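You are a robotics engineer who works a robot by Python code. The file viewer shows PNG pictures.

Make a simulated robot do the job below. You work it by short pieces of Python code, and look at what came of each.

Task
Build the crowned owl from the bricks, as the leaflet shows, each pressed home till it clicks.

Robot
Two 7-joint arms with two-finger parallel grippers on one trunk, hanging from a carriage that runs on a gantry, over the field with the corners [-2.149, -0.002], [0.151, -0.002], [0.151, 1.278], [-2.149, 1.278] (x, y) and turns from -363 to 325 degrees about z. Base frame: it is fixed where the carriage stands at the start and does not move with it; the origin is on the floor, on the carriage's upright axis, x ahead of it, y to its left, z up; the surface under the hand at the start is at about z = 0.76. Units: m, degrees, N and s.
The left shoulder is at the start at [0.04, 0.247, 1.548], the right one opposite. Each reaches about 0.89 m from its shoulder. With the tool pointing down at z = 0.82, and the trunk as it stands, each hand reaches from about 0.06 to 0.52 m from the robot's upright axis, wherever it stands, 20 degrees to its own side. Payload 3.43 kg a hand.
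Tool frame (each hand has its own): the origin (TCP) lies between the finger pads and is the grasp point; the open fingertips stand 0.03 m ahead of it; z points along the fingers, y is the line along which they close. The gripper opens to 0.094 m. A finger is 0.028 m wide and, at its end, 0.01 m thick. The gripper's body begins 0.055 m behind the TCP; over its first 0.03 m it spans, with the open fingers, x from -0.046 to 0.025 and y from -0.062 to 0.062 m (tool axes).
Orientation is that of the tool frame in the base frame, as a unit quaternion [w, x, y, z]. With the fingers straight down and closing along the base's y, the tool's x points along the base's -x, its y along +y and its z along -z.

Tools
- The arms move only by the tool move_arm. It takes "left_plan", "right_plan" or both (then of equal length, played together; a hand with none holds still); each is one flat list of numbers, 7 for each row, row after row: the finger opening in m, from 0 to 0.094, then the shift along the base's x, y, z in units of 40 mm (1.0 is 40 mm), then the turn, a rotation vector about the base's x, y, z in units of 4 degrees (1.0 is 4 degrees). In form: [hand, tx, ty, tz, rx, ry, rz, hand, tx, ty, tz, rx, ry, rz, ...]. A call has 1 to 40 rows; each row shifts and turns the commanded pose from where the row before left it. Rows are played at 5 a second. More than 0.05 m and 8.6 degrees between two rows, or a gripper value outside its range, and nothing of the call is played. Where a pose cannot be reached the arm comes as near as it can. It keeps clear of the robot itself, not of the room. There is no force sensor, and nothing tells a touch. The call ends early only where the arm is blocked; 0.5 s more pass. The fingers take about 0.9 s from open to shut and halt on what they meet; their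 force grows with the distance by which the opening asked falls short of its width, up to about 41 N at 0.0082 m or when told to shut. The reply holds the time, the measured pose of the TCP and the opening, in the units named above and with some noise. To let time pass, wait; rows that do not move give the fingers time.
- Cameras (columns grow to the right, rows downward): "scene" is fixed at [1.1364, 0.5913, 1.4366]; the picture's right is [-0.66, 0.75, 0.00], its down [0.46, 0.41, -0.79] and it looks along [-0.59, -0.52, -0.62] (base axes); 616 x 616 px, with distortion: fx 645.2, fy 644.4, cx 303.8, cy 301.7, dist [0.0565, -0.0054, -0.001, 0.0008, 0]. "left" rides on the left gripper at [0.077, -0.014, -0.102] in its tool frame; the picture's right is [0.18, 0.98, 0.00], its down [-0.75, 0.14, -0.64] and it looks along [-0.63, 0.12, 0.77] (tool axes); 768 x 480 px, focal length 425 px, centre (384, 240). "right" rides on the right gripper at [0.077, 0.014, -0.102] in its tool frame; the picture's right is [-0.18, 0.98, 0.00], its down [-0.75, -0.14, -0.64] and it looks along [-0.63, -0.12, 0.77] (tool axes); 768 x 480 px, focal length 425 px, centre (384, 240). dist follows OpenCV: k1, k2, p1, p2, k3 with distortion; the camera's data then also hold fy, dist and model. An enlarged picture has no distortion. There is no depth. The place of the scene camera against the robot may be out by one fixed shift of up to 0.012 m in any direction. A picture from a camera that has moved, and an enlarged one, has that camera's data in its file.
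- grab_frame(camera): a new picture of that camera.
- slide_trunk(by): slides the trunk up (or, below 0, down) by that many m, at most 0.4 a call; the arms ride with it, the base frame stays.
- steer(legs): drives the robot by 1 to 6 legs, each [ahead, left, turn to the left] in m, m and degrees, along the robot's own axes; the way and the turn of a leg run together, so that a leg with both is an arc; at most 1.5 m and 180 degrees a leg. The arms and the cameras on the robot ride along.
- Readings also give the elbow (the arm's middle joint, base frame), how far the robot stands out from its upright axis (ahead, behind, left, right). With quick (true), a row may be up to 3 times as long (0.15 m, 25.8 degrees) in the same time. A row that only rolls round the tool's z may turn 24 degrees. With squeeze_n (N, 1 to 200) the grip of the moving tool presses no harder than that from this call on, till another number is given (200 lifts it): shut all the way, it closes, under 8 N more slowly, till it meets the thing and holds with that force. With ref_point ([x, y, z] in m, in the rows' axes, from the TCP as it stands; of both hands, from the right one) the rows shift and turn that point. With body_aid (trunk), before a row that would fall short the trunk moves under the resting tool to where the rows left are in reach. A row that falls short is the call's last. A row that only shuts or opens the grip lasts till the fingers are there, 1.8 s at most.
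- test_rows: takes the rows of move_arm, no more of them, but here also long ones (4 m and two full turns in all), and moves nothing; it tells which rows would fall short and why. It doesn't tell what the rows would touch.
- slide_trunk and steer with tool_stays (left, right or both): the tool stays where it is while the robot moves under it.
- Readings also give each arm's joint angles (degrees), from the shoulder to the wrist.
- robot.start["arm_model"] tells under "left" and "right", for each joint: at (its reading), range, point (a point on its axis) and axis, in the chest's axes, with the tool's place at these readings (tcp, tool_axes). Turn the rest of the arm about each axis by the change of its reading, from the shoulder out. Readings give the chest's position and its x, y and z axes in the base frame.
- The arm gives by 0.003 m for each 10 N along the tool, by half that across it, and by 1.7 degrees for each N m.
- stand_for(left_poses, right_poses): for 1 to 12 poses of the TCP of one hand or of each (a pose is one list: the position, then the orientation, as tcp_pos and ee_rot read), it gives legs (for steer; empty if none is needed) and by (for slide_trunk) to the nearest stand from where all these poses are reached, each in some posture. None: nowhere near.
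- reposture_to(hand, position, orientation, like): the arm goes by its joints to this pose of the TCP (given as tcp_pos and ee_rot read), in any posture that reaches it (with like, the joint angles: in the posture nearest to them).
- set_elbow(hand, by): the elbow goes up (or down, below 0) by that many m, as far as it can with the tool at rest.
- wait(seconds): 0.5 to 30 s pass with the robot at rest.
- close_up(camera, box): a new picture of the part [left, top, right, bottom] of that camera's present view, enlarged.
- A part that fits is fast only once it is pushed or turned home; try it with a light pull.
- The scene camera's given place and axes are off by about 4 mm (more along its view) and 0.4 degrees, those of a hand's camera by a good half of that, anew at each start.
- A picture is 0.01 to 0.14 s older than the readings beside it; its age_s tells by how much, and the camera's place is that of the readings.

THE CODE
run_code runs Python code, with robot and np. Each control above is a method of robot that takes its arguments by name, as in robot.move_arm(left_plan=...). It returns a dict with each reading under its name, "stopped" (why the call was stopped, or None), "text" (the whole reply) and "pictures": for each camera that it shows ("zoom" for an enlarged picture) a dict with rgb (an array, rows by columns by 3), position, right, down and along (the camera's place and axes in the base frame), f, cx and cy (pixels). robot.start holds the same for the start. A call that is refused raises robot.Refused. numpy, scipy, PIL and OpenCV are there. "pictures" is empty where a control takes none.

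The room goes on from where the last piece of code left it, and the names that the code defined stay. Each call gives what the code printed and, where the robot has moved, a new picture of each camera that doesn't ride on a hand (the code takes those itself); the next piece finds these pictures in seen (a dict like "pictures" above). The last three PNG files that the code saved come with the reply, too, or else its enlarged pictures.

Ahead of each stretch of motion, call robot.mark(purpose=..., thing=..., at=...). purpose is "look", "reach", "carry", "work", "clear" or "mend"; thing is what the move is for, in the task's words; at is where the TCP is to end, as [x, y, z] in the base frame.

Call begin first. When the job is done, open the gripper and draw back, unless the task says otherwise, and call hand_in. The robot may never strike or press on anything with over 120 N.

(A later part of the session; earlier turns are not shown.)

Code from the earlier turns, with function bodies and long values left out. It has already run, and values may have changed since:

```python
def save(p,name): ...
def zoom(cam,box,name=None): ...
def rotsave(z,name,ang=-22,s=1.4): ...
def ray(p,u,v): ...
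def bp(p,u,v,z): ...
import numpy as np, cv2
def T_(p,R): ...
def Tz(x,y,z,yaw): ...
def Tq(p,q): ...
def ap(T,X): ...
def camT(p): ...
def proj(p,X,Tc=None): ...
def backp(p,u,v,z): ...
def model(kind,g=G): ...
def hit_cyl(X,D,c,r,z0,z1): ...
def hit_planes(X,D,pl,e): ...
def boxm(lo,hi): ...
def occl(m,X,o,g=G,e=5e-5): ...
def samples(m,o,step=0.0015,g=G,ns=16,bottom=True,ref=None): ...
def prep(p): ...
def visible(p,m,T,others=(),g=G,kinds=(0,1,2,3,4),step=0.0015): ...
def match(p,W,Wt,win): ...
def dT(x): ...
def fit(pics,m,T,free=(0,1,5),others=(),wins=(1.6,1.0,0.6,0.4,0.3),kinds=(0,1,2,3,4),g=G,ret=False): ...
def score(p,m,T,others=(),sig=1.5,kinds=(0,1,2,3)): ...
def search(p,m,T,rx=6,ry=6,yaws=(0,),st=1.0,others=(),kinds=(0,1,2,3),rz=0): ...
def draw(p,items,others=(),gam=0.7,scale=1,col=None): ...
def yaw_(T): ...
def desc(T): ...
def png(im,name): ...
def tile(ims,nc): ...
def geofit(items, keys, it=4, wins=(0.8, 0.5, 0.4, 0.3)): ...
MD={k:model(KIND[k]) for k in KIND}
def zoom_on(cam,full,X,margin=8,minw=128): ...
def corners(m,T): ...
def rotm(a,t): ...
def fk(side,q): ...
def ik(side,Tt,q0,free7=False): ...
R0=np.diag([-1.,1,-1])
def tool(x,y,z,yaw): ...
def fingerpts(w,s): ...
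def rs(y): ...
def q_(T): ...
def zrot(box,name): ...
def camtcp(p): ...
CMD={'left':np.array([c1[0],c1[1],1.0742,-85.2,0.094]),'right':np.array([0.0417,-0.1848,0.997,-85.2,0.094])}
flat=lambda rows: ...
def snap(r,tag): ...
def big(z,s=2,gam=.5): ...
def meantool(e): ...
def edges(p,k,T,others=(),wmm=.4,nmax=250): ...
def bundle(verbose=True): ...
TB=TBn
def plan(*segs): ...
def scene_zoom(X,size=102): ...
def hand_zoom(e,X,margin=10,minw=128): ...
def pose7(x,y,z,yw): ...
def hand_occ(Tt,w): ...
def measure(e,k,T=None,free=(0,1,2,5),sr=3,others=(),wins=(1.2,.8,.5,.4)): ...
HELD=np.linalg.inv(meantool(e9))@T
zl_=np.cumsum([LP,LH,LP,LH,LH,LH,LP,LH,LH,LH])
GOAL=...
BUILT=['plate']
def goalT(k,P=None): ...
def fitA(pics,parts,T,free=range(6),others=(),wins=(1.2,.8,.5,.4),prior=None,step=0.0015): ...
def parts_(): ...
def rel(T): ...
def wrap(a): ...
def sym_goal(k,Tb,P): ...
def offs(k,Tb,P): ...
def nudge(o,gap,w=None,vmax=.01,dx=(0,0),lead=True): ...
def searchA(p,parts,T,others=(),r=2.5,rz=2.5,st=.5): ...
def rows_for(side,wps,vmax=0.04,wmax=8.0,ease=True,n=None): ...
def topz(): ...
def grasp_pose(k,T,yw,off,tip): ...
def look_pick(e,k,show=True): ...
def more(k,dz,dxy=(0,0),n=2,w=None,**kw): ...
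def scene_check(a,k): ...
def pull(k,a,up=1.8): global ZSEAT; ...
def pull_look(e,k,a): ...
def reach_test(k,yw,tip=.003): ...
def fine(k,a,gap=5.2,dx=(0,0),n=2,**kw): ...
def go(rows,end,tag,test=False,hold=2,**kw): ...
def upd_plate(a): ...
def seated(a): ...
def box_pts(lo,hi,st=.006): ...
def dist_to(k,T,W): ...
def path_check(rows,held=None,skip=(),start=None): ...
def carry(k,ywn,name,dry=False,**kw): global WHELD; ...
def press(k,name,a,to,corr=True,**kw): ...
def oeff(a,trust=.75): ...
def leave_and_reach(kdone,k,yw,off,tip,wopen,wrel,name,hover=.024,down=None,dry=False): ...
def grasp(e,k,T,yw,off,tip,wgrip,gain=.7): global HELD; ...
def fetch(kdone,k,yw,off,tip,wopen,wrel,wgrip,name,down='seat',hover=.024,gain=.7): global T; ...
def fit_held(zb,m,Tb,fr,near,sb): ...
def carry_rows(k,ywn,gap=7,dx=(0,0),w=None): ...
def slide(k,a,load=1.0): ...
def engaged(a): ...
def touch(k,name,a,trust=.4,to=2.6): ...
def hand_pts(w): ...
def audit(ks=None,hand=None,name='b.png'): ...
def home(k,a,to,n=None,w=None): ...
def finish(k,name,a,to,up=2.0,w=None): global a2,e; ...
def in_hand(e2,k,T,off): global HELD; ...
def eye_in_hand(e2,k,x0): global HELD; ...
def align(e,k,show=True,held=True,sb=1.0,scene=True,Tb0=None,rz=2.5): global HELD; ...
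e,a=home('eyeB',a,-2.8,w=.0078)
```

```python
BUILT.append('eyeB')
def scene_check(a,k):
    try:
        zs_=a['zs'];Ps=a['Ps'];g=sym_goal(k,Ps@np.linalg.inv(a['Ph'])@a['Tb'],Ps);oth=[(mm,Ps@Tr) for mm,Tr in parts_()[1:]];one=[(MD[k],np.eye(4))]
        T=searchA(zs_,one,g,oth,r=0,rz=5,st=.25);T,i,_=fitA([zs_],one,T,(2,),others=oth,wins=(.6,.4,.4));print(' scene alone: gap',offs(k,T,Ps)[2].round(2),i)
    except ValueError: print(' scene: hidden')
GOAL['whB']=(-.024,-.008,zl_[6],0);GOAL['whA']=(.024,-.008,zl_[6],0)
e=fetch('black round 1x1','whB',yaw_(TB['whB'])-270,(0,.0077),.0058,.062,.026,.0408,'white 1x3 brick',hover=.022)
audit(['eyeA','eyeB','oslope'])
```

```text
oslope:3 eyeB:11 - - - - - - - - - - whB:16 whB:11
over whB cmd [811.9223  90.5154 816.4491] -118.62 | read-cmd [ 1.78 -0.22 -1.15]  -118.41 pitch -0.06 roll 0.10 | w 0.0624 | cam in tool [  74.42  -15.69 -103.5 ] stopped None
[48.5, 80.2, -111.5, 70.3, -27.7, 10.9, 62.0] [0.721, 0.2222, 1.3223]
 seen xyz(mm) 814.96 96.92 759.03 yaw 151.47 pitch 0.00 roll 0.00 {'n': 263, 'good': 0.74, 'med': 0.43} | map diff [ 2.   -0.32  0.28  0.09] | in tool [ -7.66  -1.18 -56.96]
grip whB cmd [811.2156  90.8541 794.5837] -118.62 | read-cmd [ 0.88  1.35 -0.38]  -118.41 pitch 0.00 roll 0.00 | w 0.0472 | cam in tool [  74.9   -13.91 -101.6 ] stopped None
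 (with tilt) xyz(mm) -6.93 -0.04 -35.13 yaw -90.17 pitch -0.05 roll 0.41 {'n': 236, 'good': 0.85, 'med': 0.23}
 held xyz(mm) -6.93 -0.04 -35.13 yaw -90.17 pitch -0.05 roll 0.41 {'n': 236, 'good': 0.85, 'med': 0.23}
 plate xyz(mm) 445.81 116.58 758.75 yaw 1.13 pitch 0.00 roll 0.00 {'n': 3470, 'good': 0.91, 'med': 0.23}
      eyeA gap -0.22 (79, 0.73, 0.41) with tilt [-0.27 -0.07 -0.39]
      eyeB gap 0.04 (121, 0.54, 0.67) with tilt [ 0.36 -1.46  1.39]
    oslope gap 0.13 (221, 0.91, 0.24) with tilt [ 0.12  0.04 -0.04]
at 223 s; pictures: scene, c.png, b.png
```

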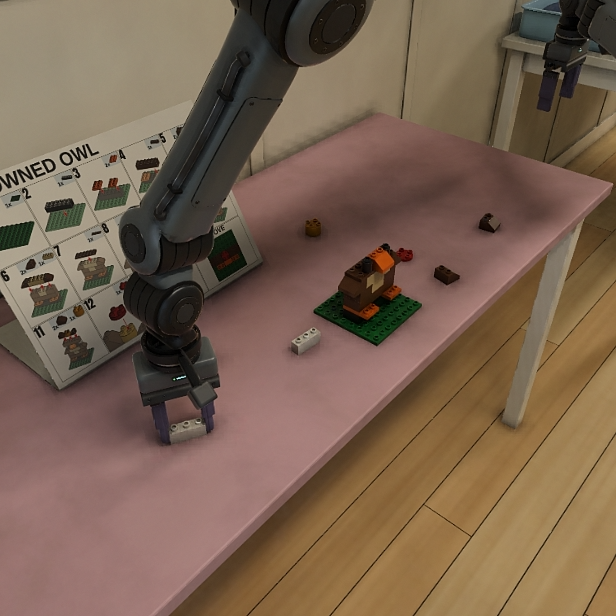

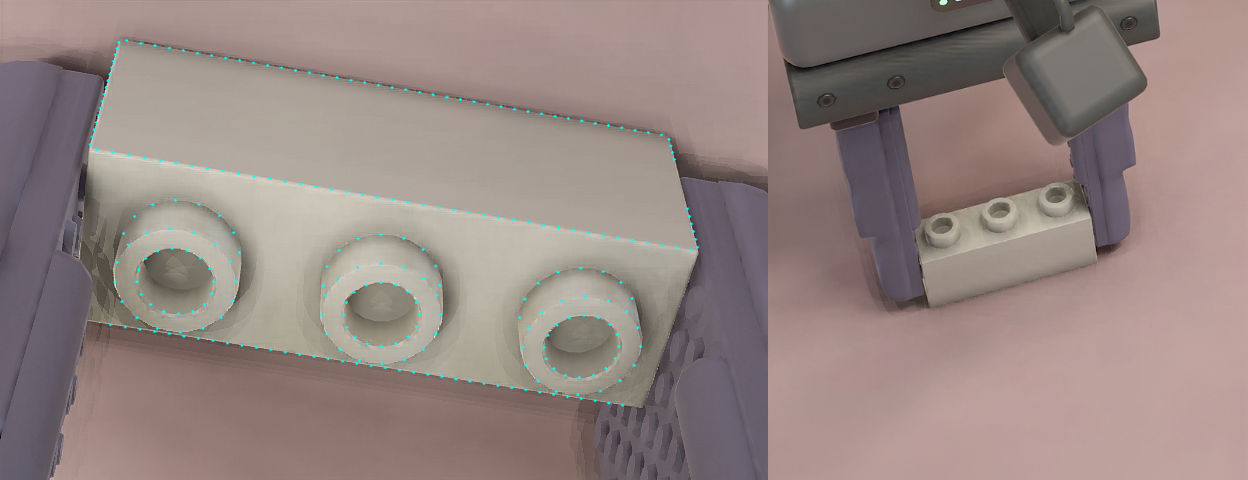

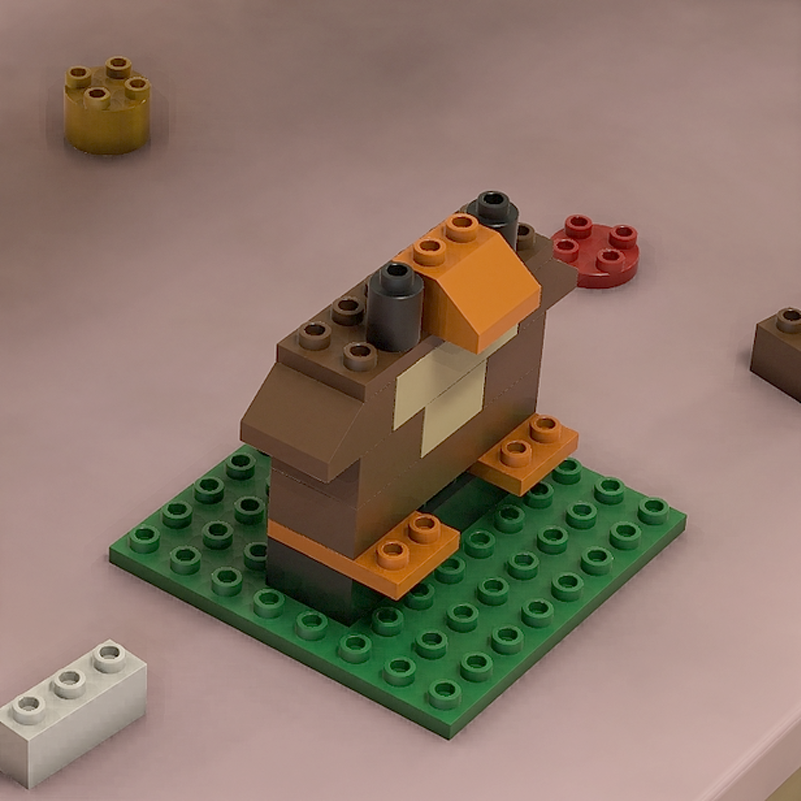

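```python
e,a=carry('whB',-90,'white 1x3 brick',dx=(0,-2.8),gap=7.5)
a=finish('whB','white 1x3 brick',a,-4,up=1.0)
```

```text
- - - - - - - - - - oslope:18 oslope:17 eyeA:13 eyeA:10 oslope:6 oslope:3 oslope:3
whB over place cmd [421.2735  99.9827 897.282 ] -88.7 | read-cmd [1.83 0.32 0.12]  -88.95 pitch -0.00 roll 0.16 | w 0.0472 | cam in tool [  75.    -15.34 -100.25] stopped None
[57.8, 65.1, -106.5, 127.3, -58.1, -37.2, 146.6] [0.6855, 0.1441, 1.2909]
 hand: off [ 0.52 -2.02  6.08 -0.08  0.09 -0.26] (209, 0.8, 0.37) (1498, 0.86, 0.27) | held [ -6.97  -0.08 -35.27] | tool-cmd [ 1.43 -0.96 -1.2 ]
 both: off [ 0.55 -2.01  6.09 -0.1  -0.03 -0.17] (360, 0.79, 0.33) scene plate [1.15 0.75 1.1  0.  ] (3447, 0.9, 0.25)
 momentary arm error [ 0.49  0.63 -1.3 ] -> correcting [ 0.29 -2.33]
fine whB cmd [420.9355 102.3073 896.9947] -88.49 | read-cmd [-0.14 -1.71  0.11]  -88.38 pitch 0.08 roll 0.08 | w 0.0472 | cam in tool [  77.63  -12.47 -102.41] stopped None
 hand: off [ 0.52 -0.06  7.12 -0.07  0.13  0.2 ] (207, 0.79, 0.38) (1561, 0.86, 0.27) | held [ -6.97  -0.08 -35.27] | tool-cmd [ 1.79 -1.32  0.12]
 both: off [ 0.54 -0.01  7.18 -0.1  -0.01  0.28] (360, 0.76, 0.4) scene plate [ 1.16  0.75  1.11 -0.  ] (3448, 0.9, 0.26)
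 momentary arm error [0.84 0.26 0.02] -> correcting [ 0.2  -0.14]
touch whB cmd [420.7376 102.4413 892.4447] -88.66 | read-cmd [-1.24 -1.54  0.96]  -88.38 pitch 0.16 roll 0.16 | w 0.0472 | cam in tool [  78.19  -13.01 -101.52] stopped None
 hand: off [-0.1  -0.21  3.05  0.14  0.09  0.39] (207, 0.78, 0.38) (1567, 0.86, 0.27) | held [ -6.94  -0.09 -35.34] | tool-cmd [ 1.35 -1.66  0.66]
 both: off [-0.07 -0.15  3.14  0.04 -0.07  0.47] (351, 0.78, 0.37) scene plate [ 0.81  0.95  1.22 -0.22] (3445, 0.9, 0.26)
home whB cmd [420.7376 102.4413 885.9062] -88.66 | read-cmd [ 0.26 -1.34  5.29]  -88.38 pitch 0.24 roll 0.08 | w 0.0472 | cam in tool [  77.88  -14.67 -100.69] stopped None
 hand: off [-0.09 -0.22 -0.16  0.08  0.23  0.43] (207, 0.8, 0.39) (1580, 0.87, 0.28) | held [ -6.94  -0.09 -35.34] | tool-cmd [ 0.93 -1.41  4.  ]
 both: off [-0.04 -0.09 -0.07  0.23  0.01  0.52] (332, 0.81, 0.36) scene plate [1.4  0.86 1.33 0.  ] (3443, 0.89, 0.26)
pull whB cmd [420.7376 102.4413 890.8094] -88.66 | read-cmd [ 0.26 -1.24  0.49]  -88.38 pitch 0.08 roll 0.08 | w 0.0472 | cam in tool [  77.6   -14.97 -101.71] stopped None
 hand: off [-0.1  -0.2  -0.12 -0.02  0.25  0.42] (207, 0.79, 0.4) (1583, 0.86, 0.26) | held [ -6.94  -0.09 -35.34] | tool-cmd [ 0.95 -1.39 -0.85]
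 PULL: gap -0.12, build rose at the brick by -0.19 [-0.1  -0.17 -0.16 -0.01 -0.09  0.05] (3444, 0.91, 0.24)
 scene alone: gap 0.01 {'n': 137, 'good': 0.89, 'med': 0.27}
at 231 s; pictures: scene, a.png, b.png
```

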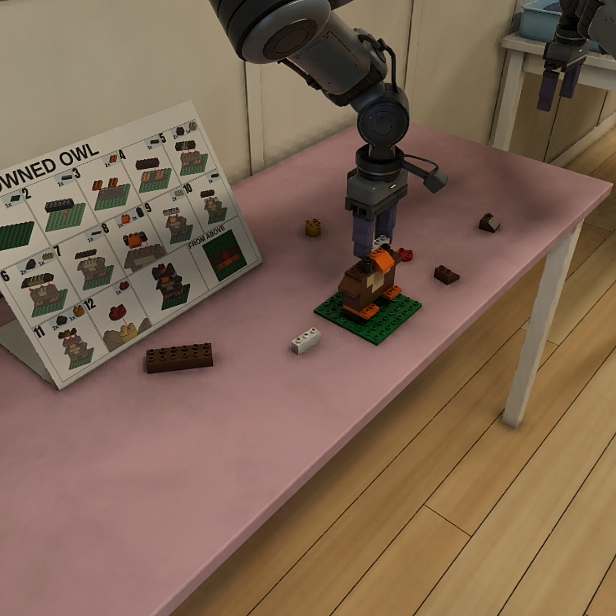

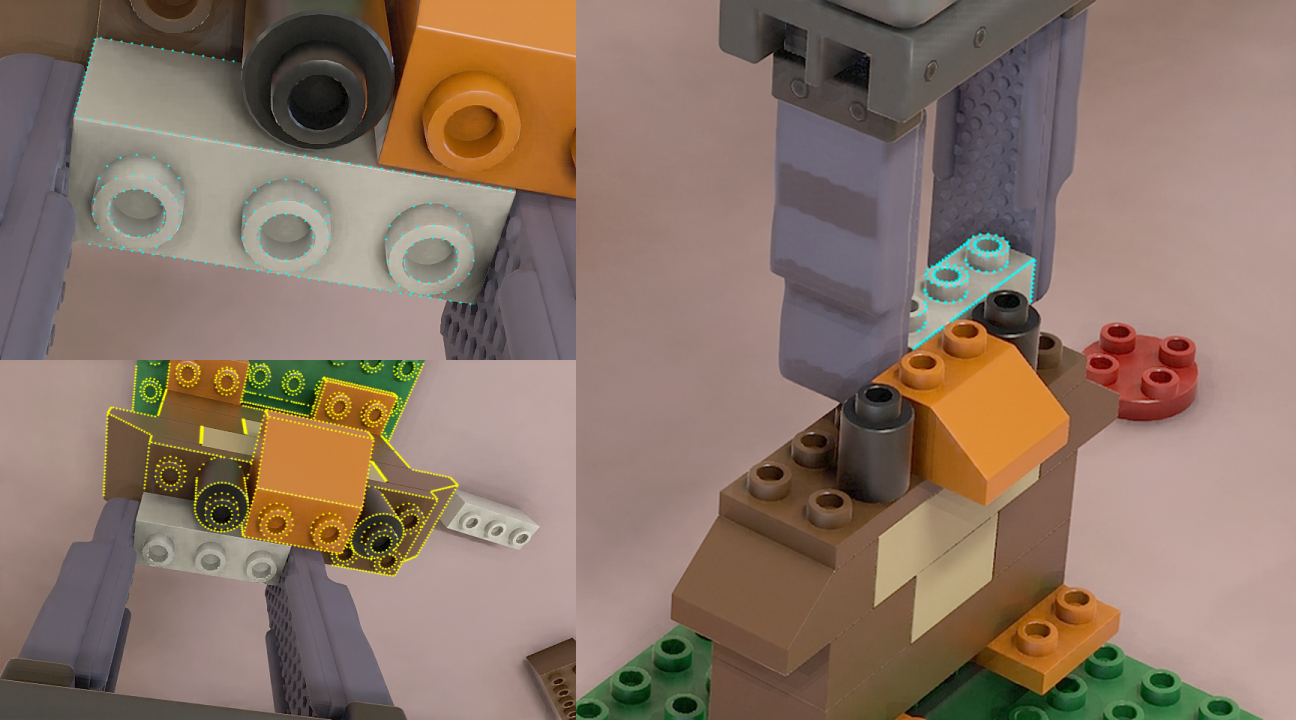

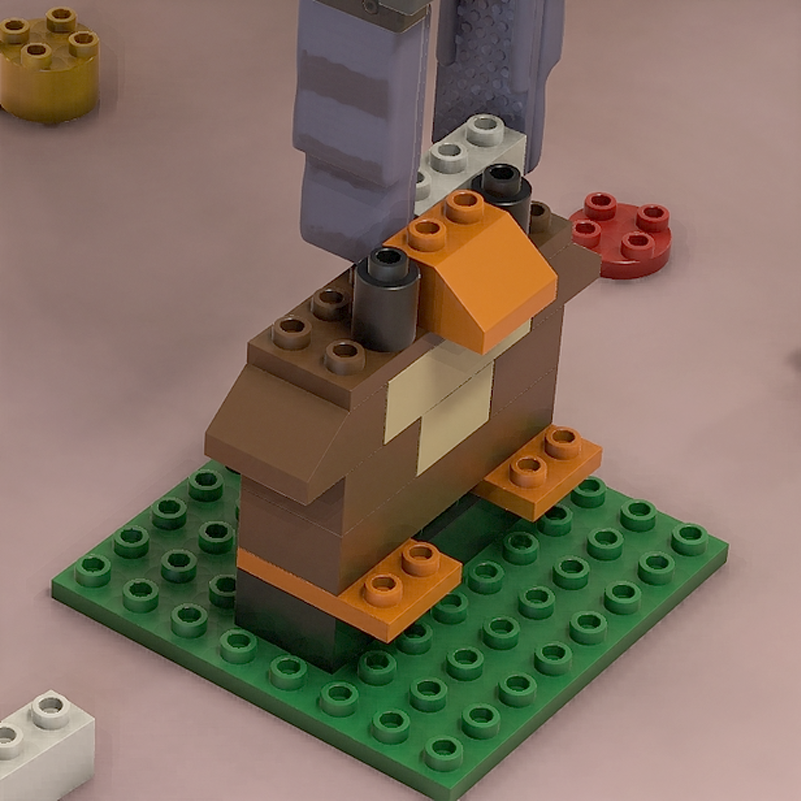

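```python
BUILT.append('whB')
e=fetch('white 1x3 brick','whA',yaw_(TB['whA'])-360,(-.0233,0),.0058,.034,.054,.0100,'white 1x3 brick',hover=.022,gain=.8)
audit(['whB'])
```

```text
oslope:1 oslope:7 whB:11 whB:12 whB:14 whB:15 whB:16 eyeB:16 eyeB:17 - - - - - - - - whA:17 whA:13
over whA cmd [601.952   97.5502 816.4491] -184.96 | read-cmd [ 1.05 -2.95  0.45]  175.07 pitch 0.00 roll 0.11 | w 0.0339 | cam in tool [  75.19  -16.02 -102.43] stopped None
[50.9, 78.7, -111.8, 103.6, -31.2, -18.9, 13.2] [0.7171, 0.2123, 1.3195]
 seen xyz(mm) 579.14 98.56 759.98 yaw 175.05 pitch 0.00 roll 0.00 {'n': 285, 'good': 0.82, 'med': 0.25} | map diff [ 0.59 -0.55  1.23  0.01] | in tool [ 23.16  -0.88 -57.15]
grip whA cmd [602.1052  98.1863 794.5392] -184.98 | read-cmd [ 0.19 -1.49  0.26]  175.19 pitch 0.11 roll -0.00 | w 0.0146 | cam in tool [  75.48  -14.18 -103.25] stopped None
 (with tilt) xyz(mm) 23.83 0.20 -36.02 yaw 0.11 pitch -0.15 roll 0.32 {'n': 78, 'good': 0.79, 'med': 0.28}
 held xyz(mm) 23.83 0.20 -36.02 yaw 0.11 pitch -0.15 roll 0.32 {'n': 78, 'good': 0.79, 'med': 0.28}
 plate xyz(mm) 443.84 116.72 758.75 yaw 0.73 pitch 0.00 roll 0.00 {'n': 3265, 'good': 0.89, 'med': 0.24}
       whB gap 0.03 (211, 0.95, 0.22) with tilt [0.02 0.13 0.07]
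at 238 s; pictures: scene, c.png, b.png
```

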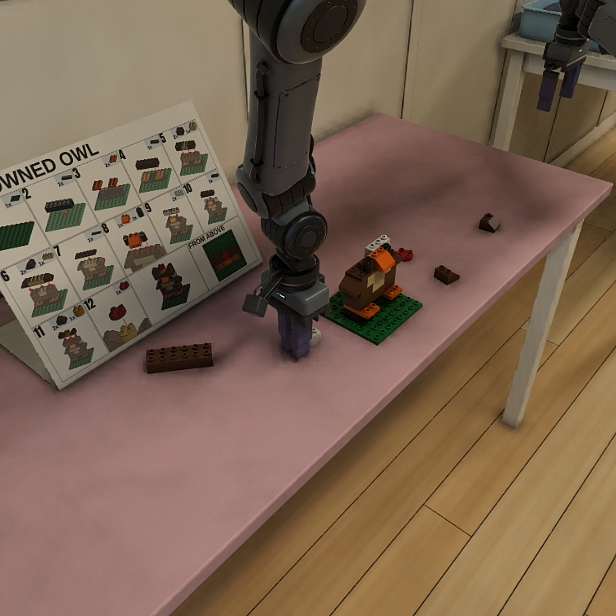

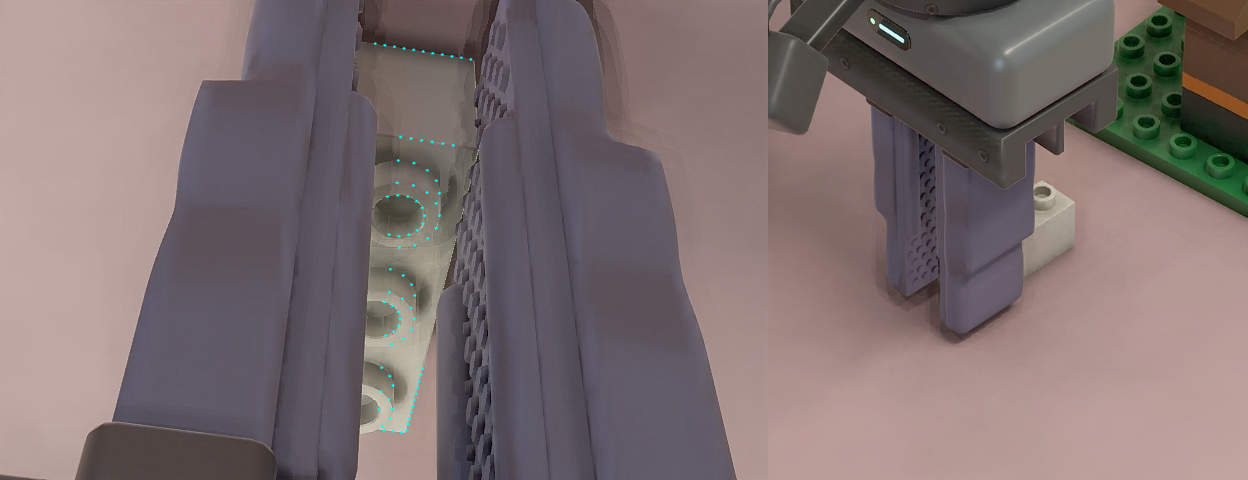

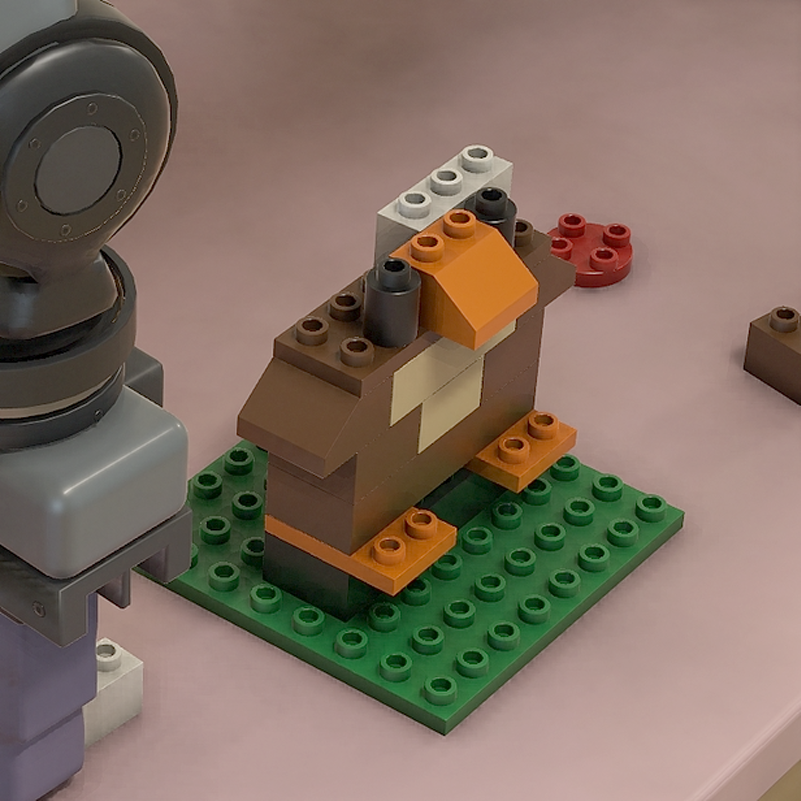

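```python
e,a=carry('whA',-180,'white 1x3 brick',dx=(2.5,-2.5),gap=7.5)
if a['ok']:
    a['o']=oeff(a,.5);e,a=fine('whA',a,gap=5.8)
    if a['ok'] and abs(a['o'][:2]).max()<1.2: e,a=touch('whA','white 1x3 brick',a,to=2.6)
```

```text
- - - - - eyeB:17 oslope:13 oslope:10 whB:6 oslope:3 oslope:3
whA over place cmd [493.343  108.6137 898.1733] -179.39 | read-cmd [0.86 0.29 1.13]  -179.66 pitch -0.00 roll 0.46 | w 0.0146 | cam in tool [  75.58  -13.14 -101.01] stopped None
[59.3, 78.7, -110.3, 126.6, -48.2, -32.8, 38.8] [0.7189, 0.2027, 1.3297]
 hand: off [ 2.72 -2.26  6.97 -0.79  0.04 -0.22] (78, 0.86, 0.27) (1833, 0.94, 0.21) | held [ 23.72   0.26 -35.91] | tool-cmd [ 1.05 -1.18 -0.54]
 both: off [ 2.67 -2.17  6.9  -0.62  0.03 -0.36] (100, 0.83, 0.29) scene plate [ 1.33  0.79  1.22 -0.01] (3478, 0.9, 0.25)
 momentary arm error [ 0.16  0.36 -0.64] -> correcting [ 2.62 -2.4 ]
fine whA cmd [490.6924 110.976  897.0356] -179.1 | read-cmd [ 0.71 -0.28  0.06]  -179.08 pitch -0.00 roll 0.34 | w 0.0146 | cam in tool [  76.24  -14.37 -101.29] stopped None
 hand: off [ 0.16  0.02  5.35 -0.86  0.04  0.29] (79, 0.81, 0.25) (1843, 0.94, 0.21) | held [ 23.75   0.29 -35.94] | tool-cmd [ 1.18 -1.12 -0.99]
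 both: off [ 0.12  0.17  5.32 -0.52  0.04  0.37] (97, 0.72, 0.32) scene plate [1.24 0.89 1.19 0.02] (3408, 0.9, 0.25)
 momentary arm error [ 0.24  0.57 -1.09] -> correcting [ 0.05 -0.14]
touch whA cmd [490.6455 111.1135 894.2983] -179.33 | read-cmd [ 0.65 -0.41  0.6 ]  -179.08 pitch -0.00 roll 0.34 | w 0.0146 | cam in tool [  75.84  -14.19 -100.39] stopped None
 hand: off [-0.2  -0.3   3.04 -1.07  0.04  0.08] (78, 0.83, 0.31) (1835, 0.93, 0.22) | held [ 23.75   0.35 -35.95] | tool-cmd [ 0.89 -1.44 -0.56]
 both: off [-0.23 -0.    3.06 -0.3   0.11  0.17] (96, 0.8, 0.34) scene plate [1.53 0.91 1.2  0.08] (3377, 0.9, 0.25)
at 243 s; pictures: scene, a.png
```

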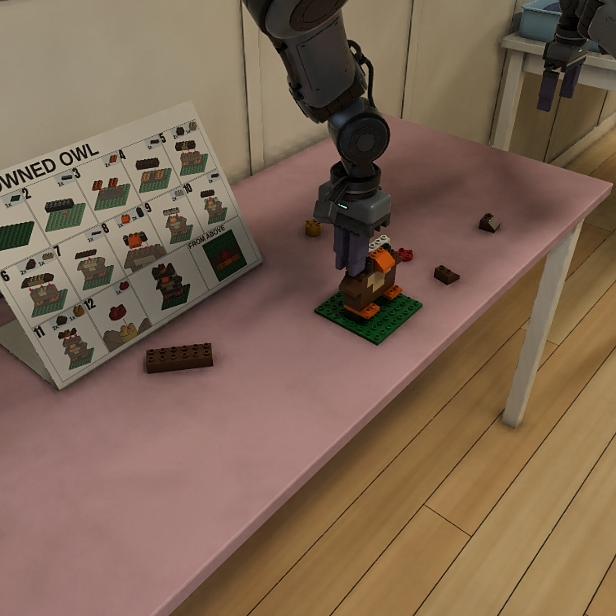

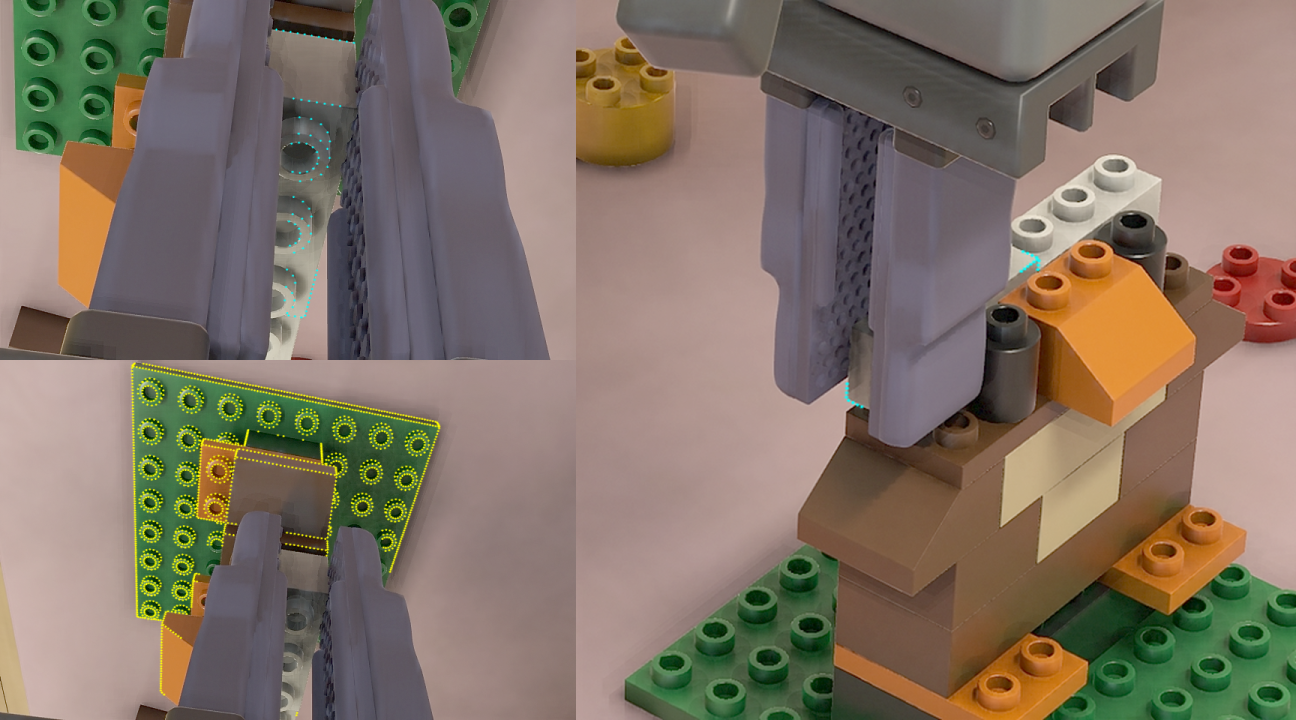

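```python
e,a=home('whA',a,-3.8,w=.0062,n=4)
if seated(a) and abs(a['oh'][4])<.8: e,a2=pull('whA',a,0.9)
```

```text
home whA cmd [490.6455 111.1135 886.783 ] -179.33 | read-cmd [ 0.25 -0.91  5.02]  -179.08 pitch -0.11 roll -0.00 | w 0.0143 | cam in tool [  76.43  -14.08 -100.75] stopped None
 hand: off [-0.29 -0.14 -0.28 -0.24  0.14  0.07] (71, 0.79, 0.35) (1847, 0.94, 0.22) | held [ 23.86   0.19 -36.03] | tool-cmd [ 1.23 -1.56  3.69]
 both: off [ 0.25 -0.31  0.08 -0.86 -0.29  0.01] (60, 0.75, 0.36) scene plate [1.24 0.78 1.16 0.01] (3320, 0.9, 0.23)
pull whA cmd [490.6455 111.1135 891.2739] -179.33 | read-cmd [ 0.05 -0.81  0.63]  -179.08 pitch -0.00 roll 0.11 | w 0.0143 | cam in tool [  76.44  -14.08 -100.73] stopped None
 hand: off [-0.24 -0.24 -0.31 -0.45  0.09  0.1 ] (71, 0.82, 0.34) (1854, 0.93, 0.23) | held [ 23.8    0.27 -35.98] | tool-cmd [ 1.23 -1.57 -0.87]
 PULL: gap -0.31, build rose at the brick by 0.17 [ 0.19  0.1   0.12  0.01 -0.11  0.05] (3320, 0.91, 0.24)
 scene alone: gap -0.04 {'n': 13, 'good': 0.92, 'med': 0.35}
at 245 s; pictures: scene, a.png, b.png
```

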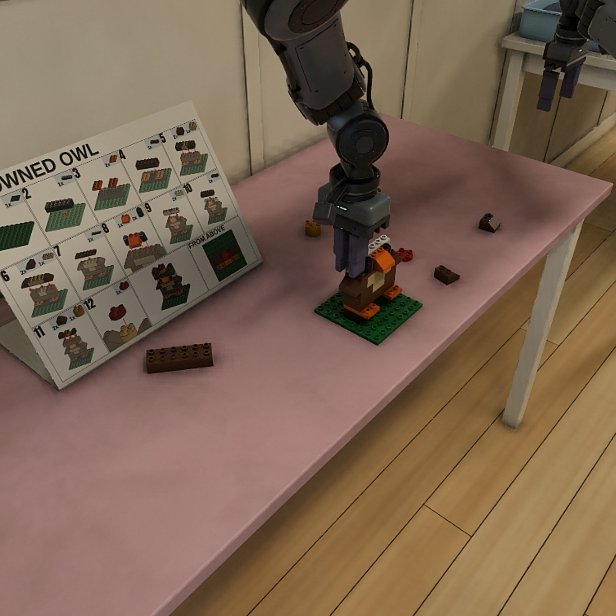

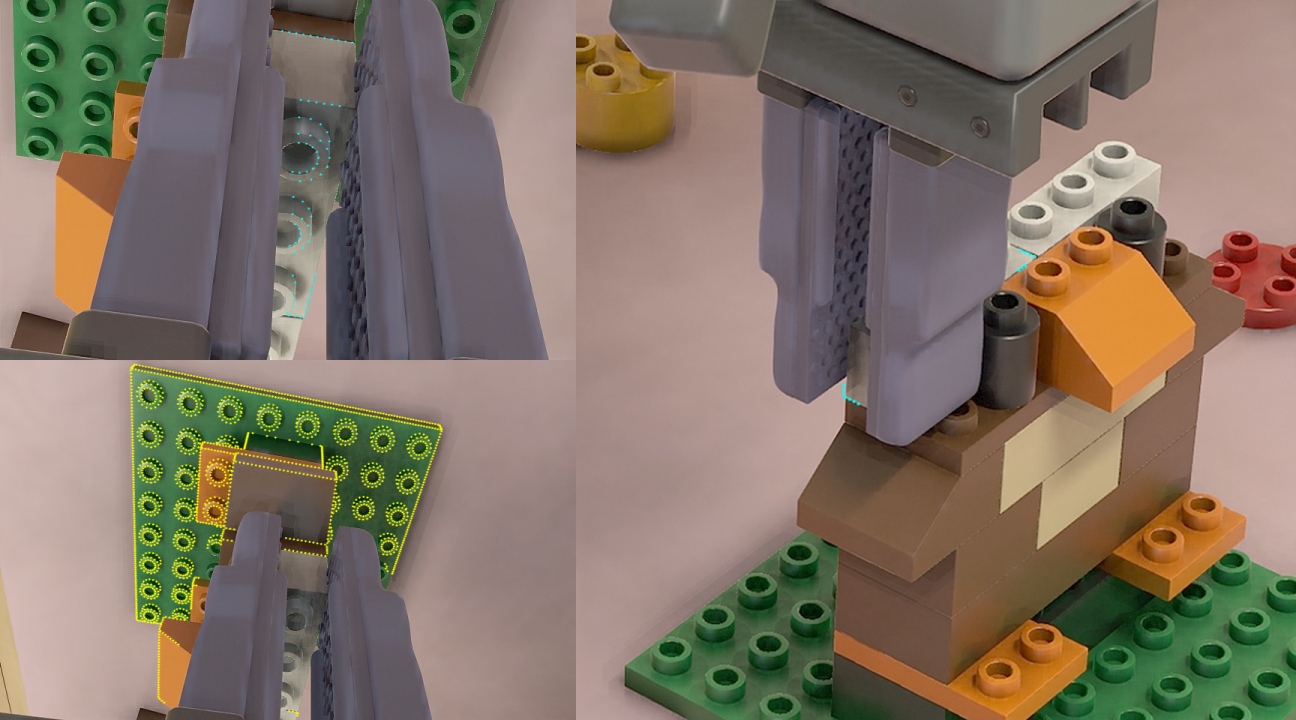

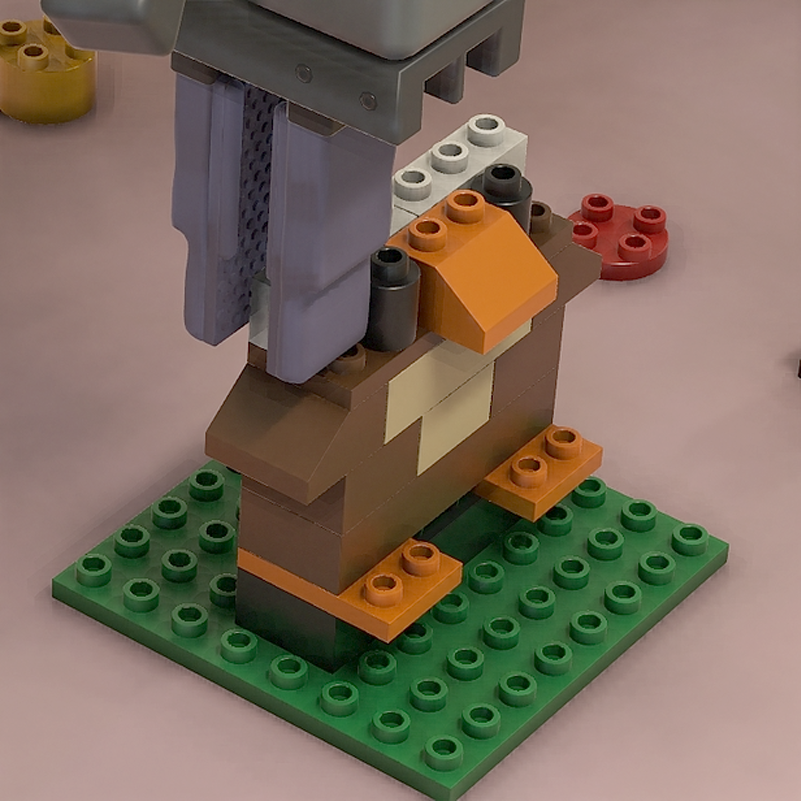

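```python
BUILT.append('whA')
e=fetch('white 1x3 brick','b26B',yaw_(TB['b26B'])-360,(0,0),.004,.048,.023,.025,'brown 2x6 brick')
audit(['whA','whB','eyeA','eyeB','oslope'])
```

```text
eyeB:2 whA:10 - - - - - - - b26B:18 b26B:12
over b26B cmd [730.6554 -16.9328 816.6491] -218.99 | read-cmd [ 2.84 -0.57 -0.95]  141.21 pitch 0.11 roll 0.32 | w 0.0487 | cam in tool [  76.49  -12.89 -101.22] stopped None
[57.9, 70.3, -110.1, 70.5, -38.5, 4.9, -32.0] [0.6991, 0.1679, 1.3003]
 seen xyz(mm) 730.80 -16.95 758.62 yaw 141.00 pitch 0.00 roll 0.00 {'n': 701, 'good': 0.86, 'med': 0.27} | map diff [ 1.62 -0.73 -0.13 -0.01] | in tool [  2.14   0.5  -56.76]
grip b26B cmd [729.1724 -16.4469 792.8836] -219.1 | read-cmd [ 3.03 -0.05  0.92]  140.95 pitch 0.04 roll 0.11 | w 0.031 | cam in tool [  75.54  -11.84 -100.67] stopped None
 (with tilt) xyz(mm) 0.04 -0.10 -33.40 yaw -0.06 pitch -0.14 roll -0.35 {'n': 606, 'good': 0.85, 'med': 0.27}
 held xyz(mm) 0.04 -0.10 -33.40 yaw -0.06 pitch -0.14 roll -0.35 {'n': 606, 'good': 0.85, 'med': 0.27}
 plate xyz(mm) 444.12 116.85 758.75 yaw 0.84 pitch 0.00 roll 0.00 {'n': 3769, 'good': 0.91, 'med': 0.23}
       whA gap -0.05 (215, 0.89, 0.29) with tilt [ 0.05 -0.42  0.09]
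       whB gap 0.07 (193, 0.98, 0.2) with tilt [0.06 0.04 0.02]
      eyeA gap -0.12 (80, 0.89, 0.39) with tilt [-0.04 -0.18  0.28]
      eyeB gap -0.20 (100, 0.72, 0.56) with tilt [-0.02 -0.74  0.43]
    oslope gap 0.20 (221, 0.9, 0.25) with tilt [ 0.17  0.21 -0.06]
at 252 s; pictures: scene, c.png, b.png
```

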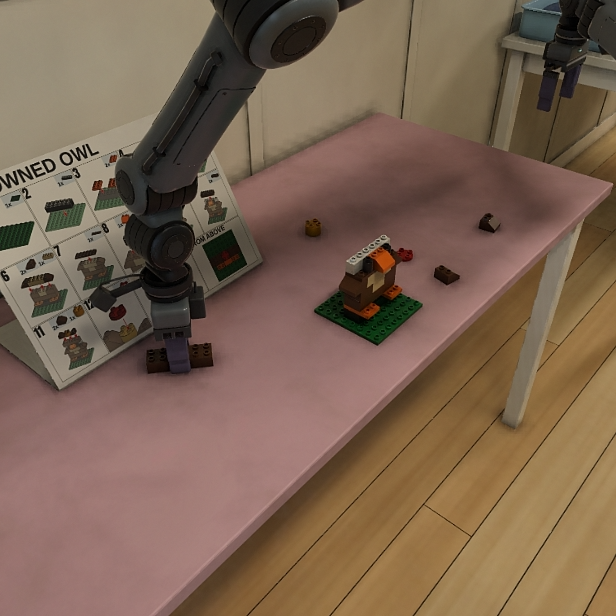

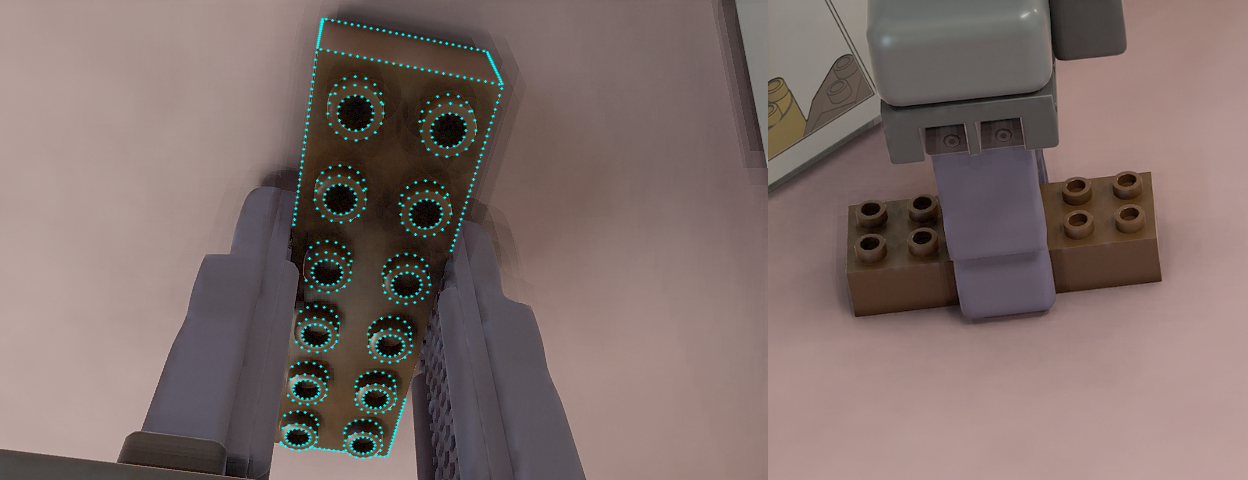

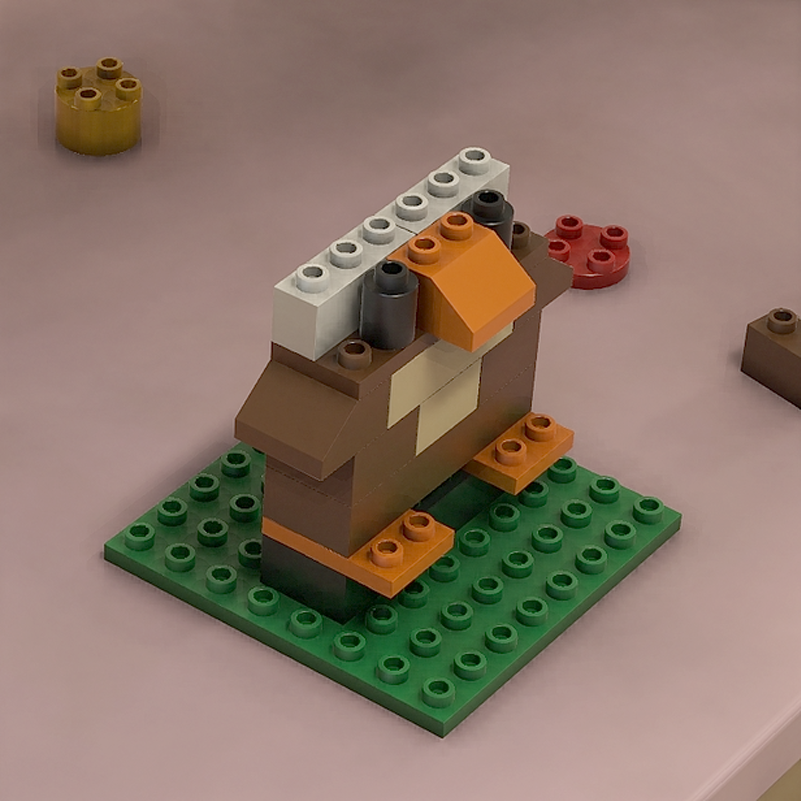

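```python
e,a=carry('b26B',-180,'brown 2x6 brick')
a=finish('b26B','brown 2x6 brick',a,-11,up=2.0,w=.0218)
```

```text
- - - - - - - whA:19 whA:18 whA:15 whA:8 whA:3
b26B over place cmd [443.2144 118.3444 914.2481] -179.1 | read-cmd [0.69 0.06 0.35]  -179.20 pitch 0.11 roll 0.12 | w 0.031 | cam in tool [  74.8   -13.55 -101.08] stopped None
[60.3, 71.5, -109.6, 132.1, -56.5, -37.7, 53.6] [0.6997, 0.1696, 1.3103]
 hand: off [-0.23  0.44  6.72  0.3  -0.13 -0.07] (606, 0.91, 0.22) (1109, 0.91, 0.23) | held [ -0.08  -0.13 -33.3 ] | tool-cmd [ 0.53 -1.13 -0.28]
 both: off [-0.3   0.41  6.62  0.21 -0.1  -0.03] (1046, 0.87, 0.26) scene plate [ 1.17  0.79  1.15 -0.  ] (3152, 0.91, 0.24)
 momentary arm error [-0.44  0.47 -0.38] -> correcting [-0.09  0.23]
touch b26B cmd [443.3035 118.1132 910.1802] -179.06 | read-cmd [-0.5  -0.21  1.92]  -179.20 pitch -0.00 roll 0.11 | w 0.031 | cam in tool [  76.7   -13.52 -102.63] stopped None
 hand: off [ 0.16 -0.02  3.56  0.33 -0.08  0.05] (606, 0.92, 0.21) (1107, 0.9, 0.21) | held [ -0.1   -0.16 -33.28] | tool-cmd [ 0.82 -1.38  0.61]
 both: off [ 0.16 -0.04  3.57  0.23 -0.14  0.1 ] (1046, 0.85, 0.31) scene plate [ 1.13  1.06  1.19 -0.14] (3121, 0.91, 0.23)
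home b26B cmd [443.3035 118.1132 896.1263] -179.06 | read-cmd [-0.1  -0.51 12.17]  -179.31 pitch -0.23 roll 0.23 | w 0.0301 | cam in tool [  76.07  -13.58 -100.86] stopped None
 hand: off [ 0.14 -0.03  0.05  0.33  0.06  0.02] (592, 0.9, 0.22) (1103, 0.9, 0.22) | held [ -0.1   -0.16 -33.17] | tool-cmd [ 0.77 -1.13 11.04]
 both: off [ 0.08 -0.05 -0.03  0.25  0.08  0.05] (1001, 0.87, 0.26) scene plate [ 1.19  0.72  1.11 -0.01] (3094, 0.91, 0.22)
pull b26B cmd [443.3035 118.1132 909.0642] -179.06 | read-cmd [ 1.9  -1.71 -0.46]  -179.20 pitch -0.00 roll 0.11 | w 0.0301 | cam in tool [  74.33  -15.66 -102.63] stopped None
 hand: off [ 0.13 -0.06  0.11  0.33  0.05  0.03] (592, 0.91, 0.22) (1103, 0.9, 0.2) | held [ -0.09  -0.14 -33.17] | tool-cmd [ 0.79 -1.2  -1.83]
 PULL: gap 0.11, build rose at the brick by 1.27 [ 1.63  0.59  1.27  0.05 -0.29  0.08] (3090, 0.91, 0.22)
 scene alone: gap -0.13 {'n': 434, 'good': 0.91, 'med': 0.27}
at 259 s; pictures: scene, a.png, b.png
```

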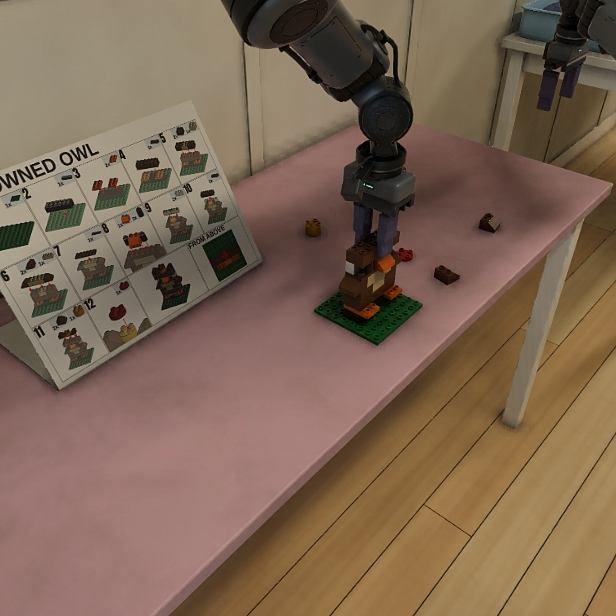

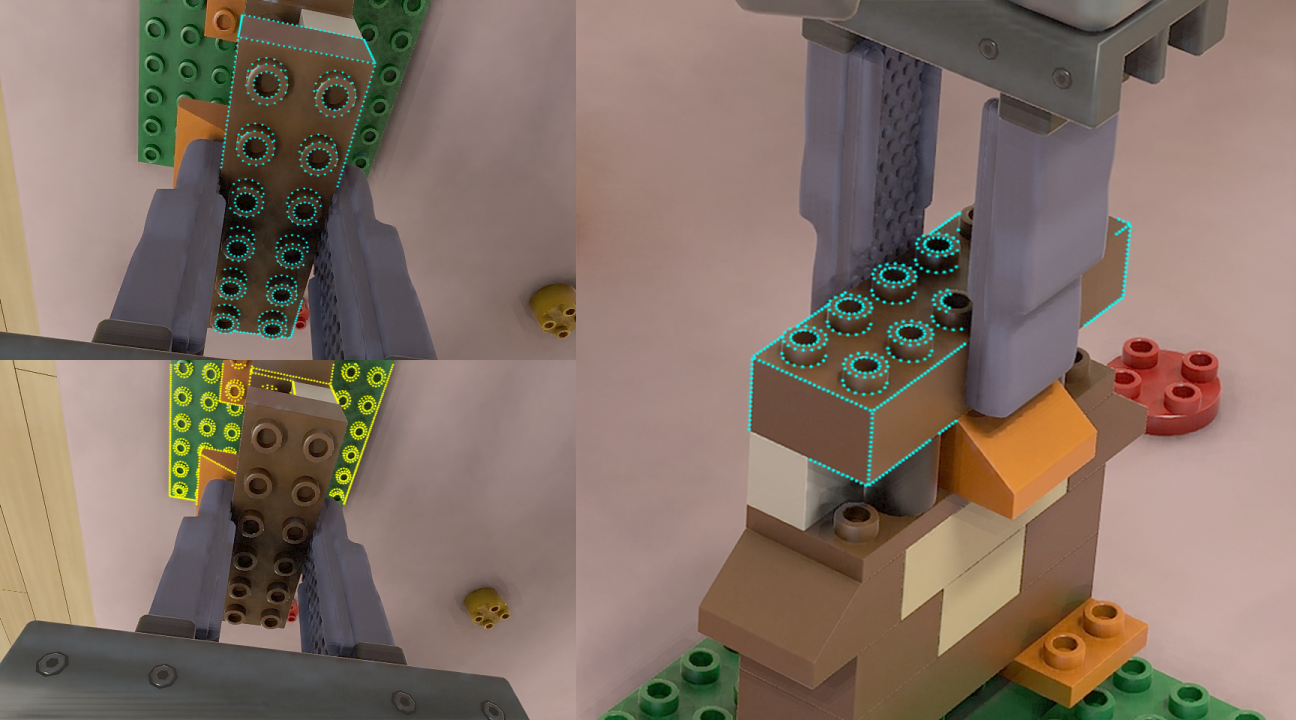

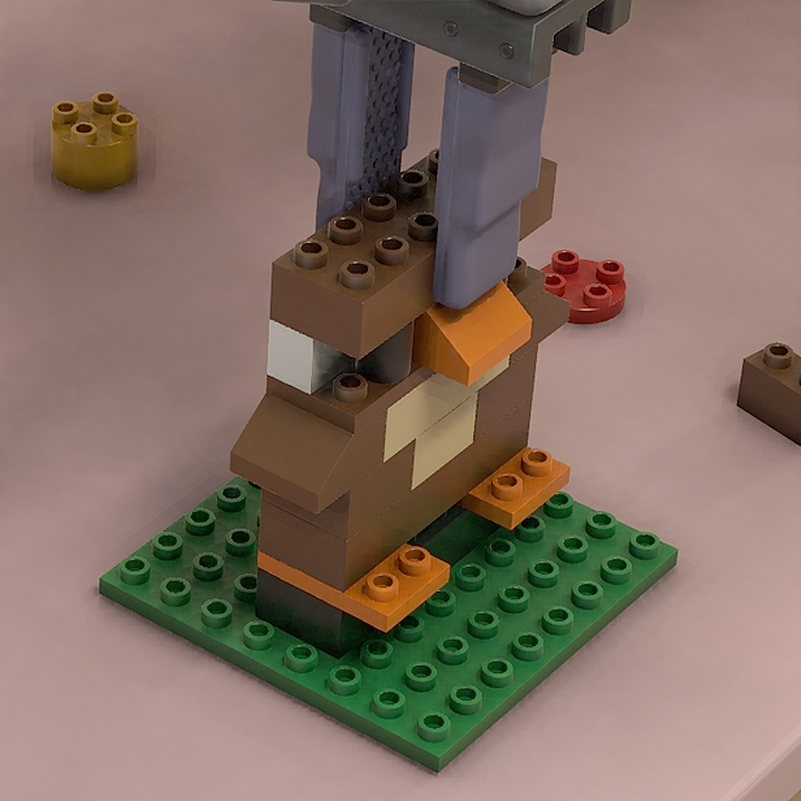

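```python
if 'b26B' not in BUILT: BUILT.append('b26B')
print(topz())
for yw in (-204.3,-114.3):
    leave_and_reach('top brown 2x6 brick','yel',yw,(0,0),.004,.048,.046,'yellow round brick',down=ZSEAT,dry=True)
```

```text
0.8973991086206176
b26B:7 b26B:9 b26B:14 - - - - - - yel:17 yel:12
every row is in reach
b26B:7 b26B:10 b26B:13 b26B:15 - - - - - - - - yel:17 yel:12
every row is in reach
at 259 s; pictures: scene
```

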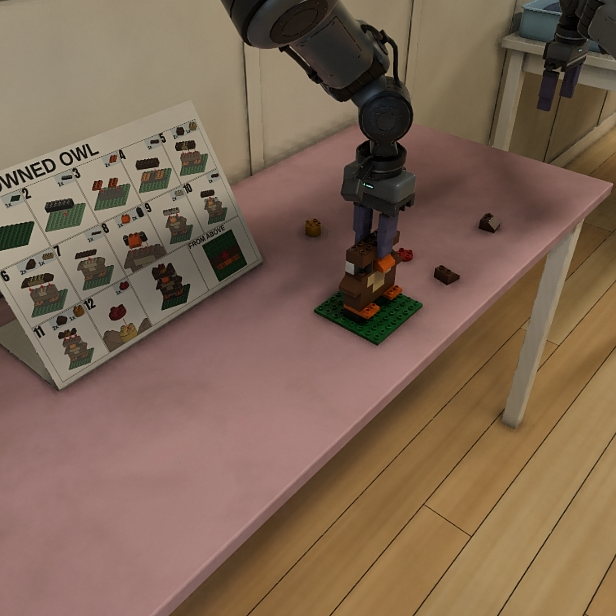

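```python
from PIL import Image
r=robot.close_up(camera='scene',box=[45,285,165,385]);z1=r['pictures']['zoom']['rgb']
r=robot.close_up(camera='scene',box=[140,215,260,315]);z2=r['pictures']['zoom']['rgb']
print(z1.shape)
png(np.hstack([(255*(z/255.)**.7).astype(np.uint8) for z in (z1,z2)]),'a.png')
c=CMD['left']
for z in (.95,.97,.985):
  for yw in (-180,-270,-360,-90):
    rows,end=plan(([[c[0],c[1],z,c[3],c[4]],[c[0]-.01,c[1],z,yw,c[4]]],dict(vmax=.04)))
    print(z,yw,robot.test_rows(left_plan=flat(rows))['text'][:200])
```

```text
(616, 616, 3)
0.95 -180 every row is in reach
0.95 -270 every row is in reach
Traceback (most recent call last):
  File "code101", line 10, in <module>
    print(z,yw,robot.test_rows(left_plan=flat(rows))['text'][:200])
               ~~~~~~~~~~~~~~~^^^^^^^^^^^^^^^^^^^^^^
Refused: plan must be a list of 7 to 280 entries
at 259 s; pictures: scene, a.png
```

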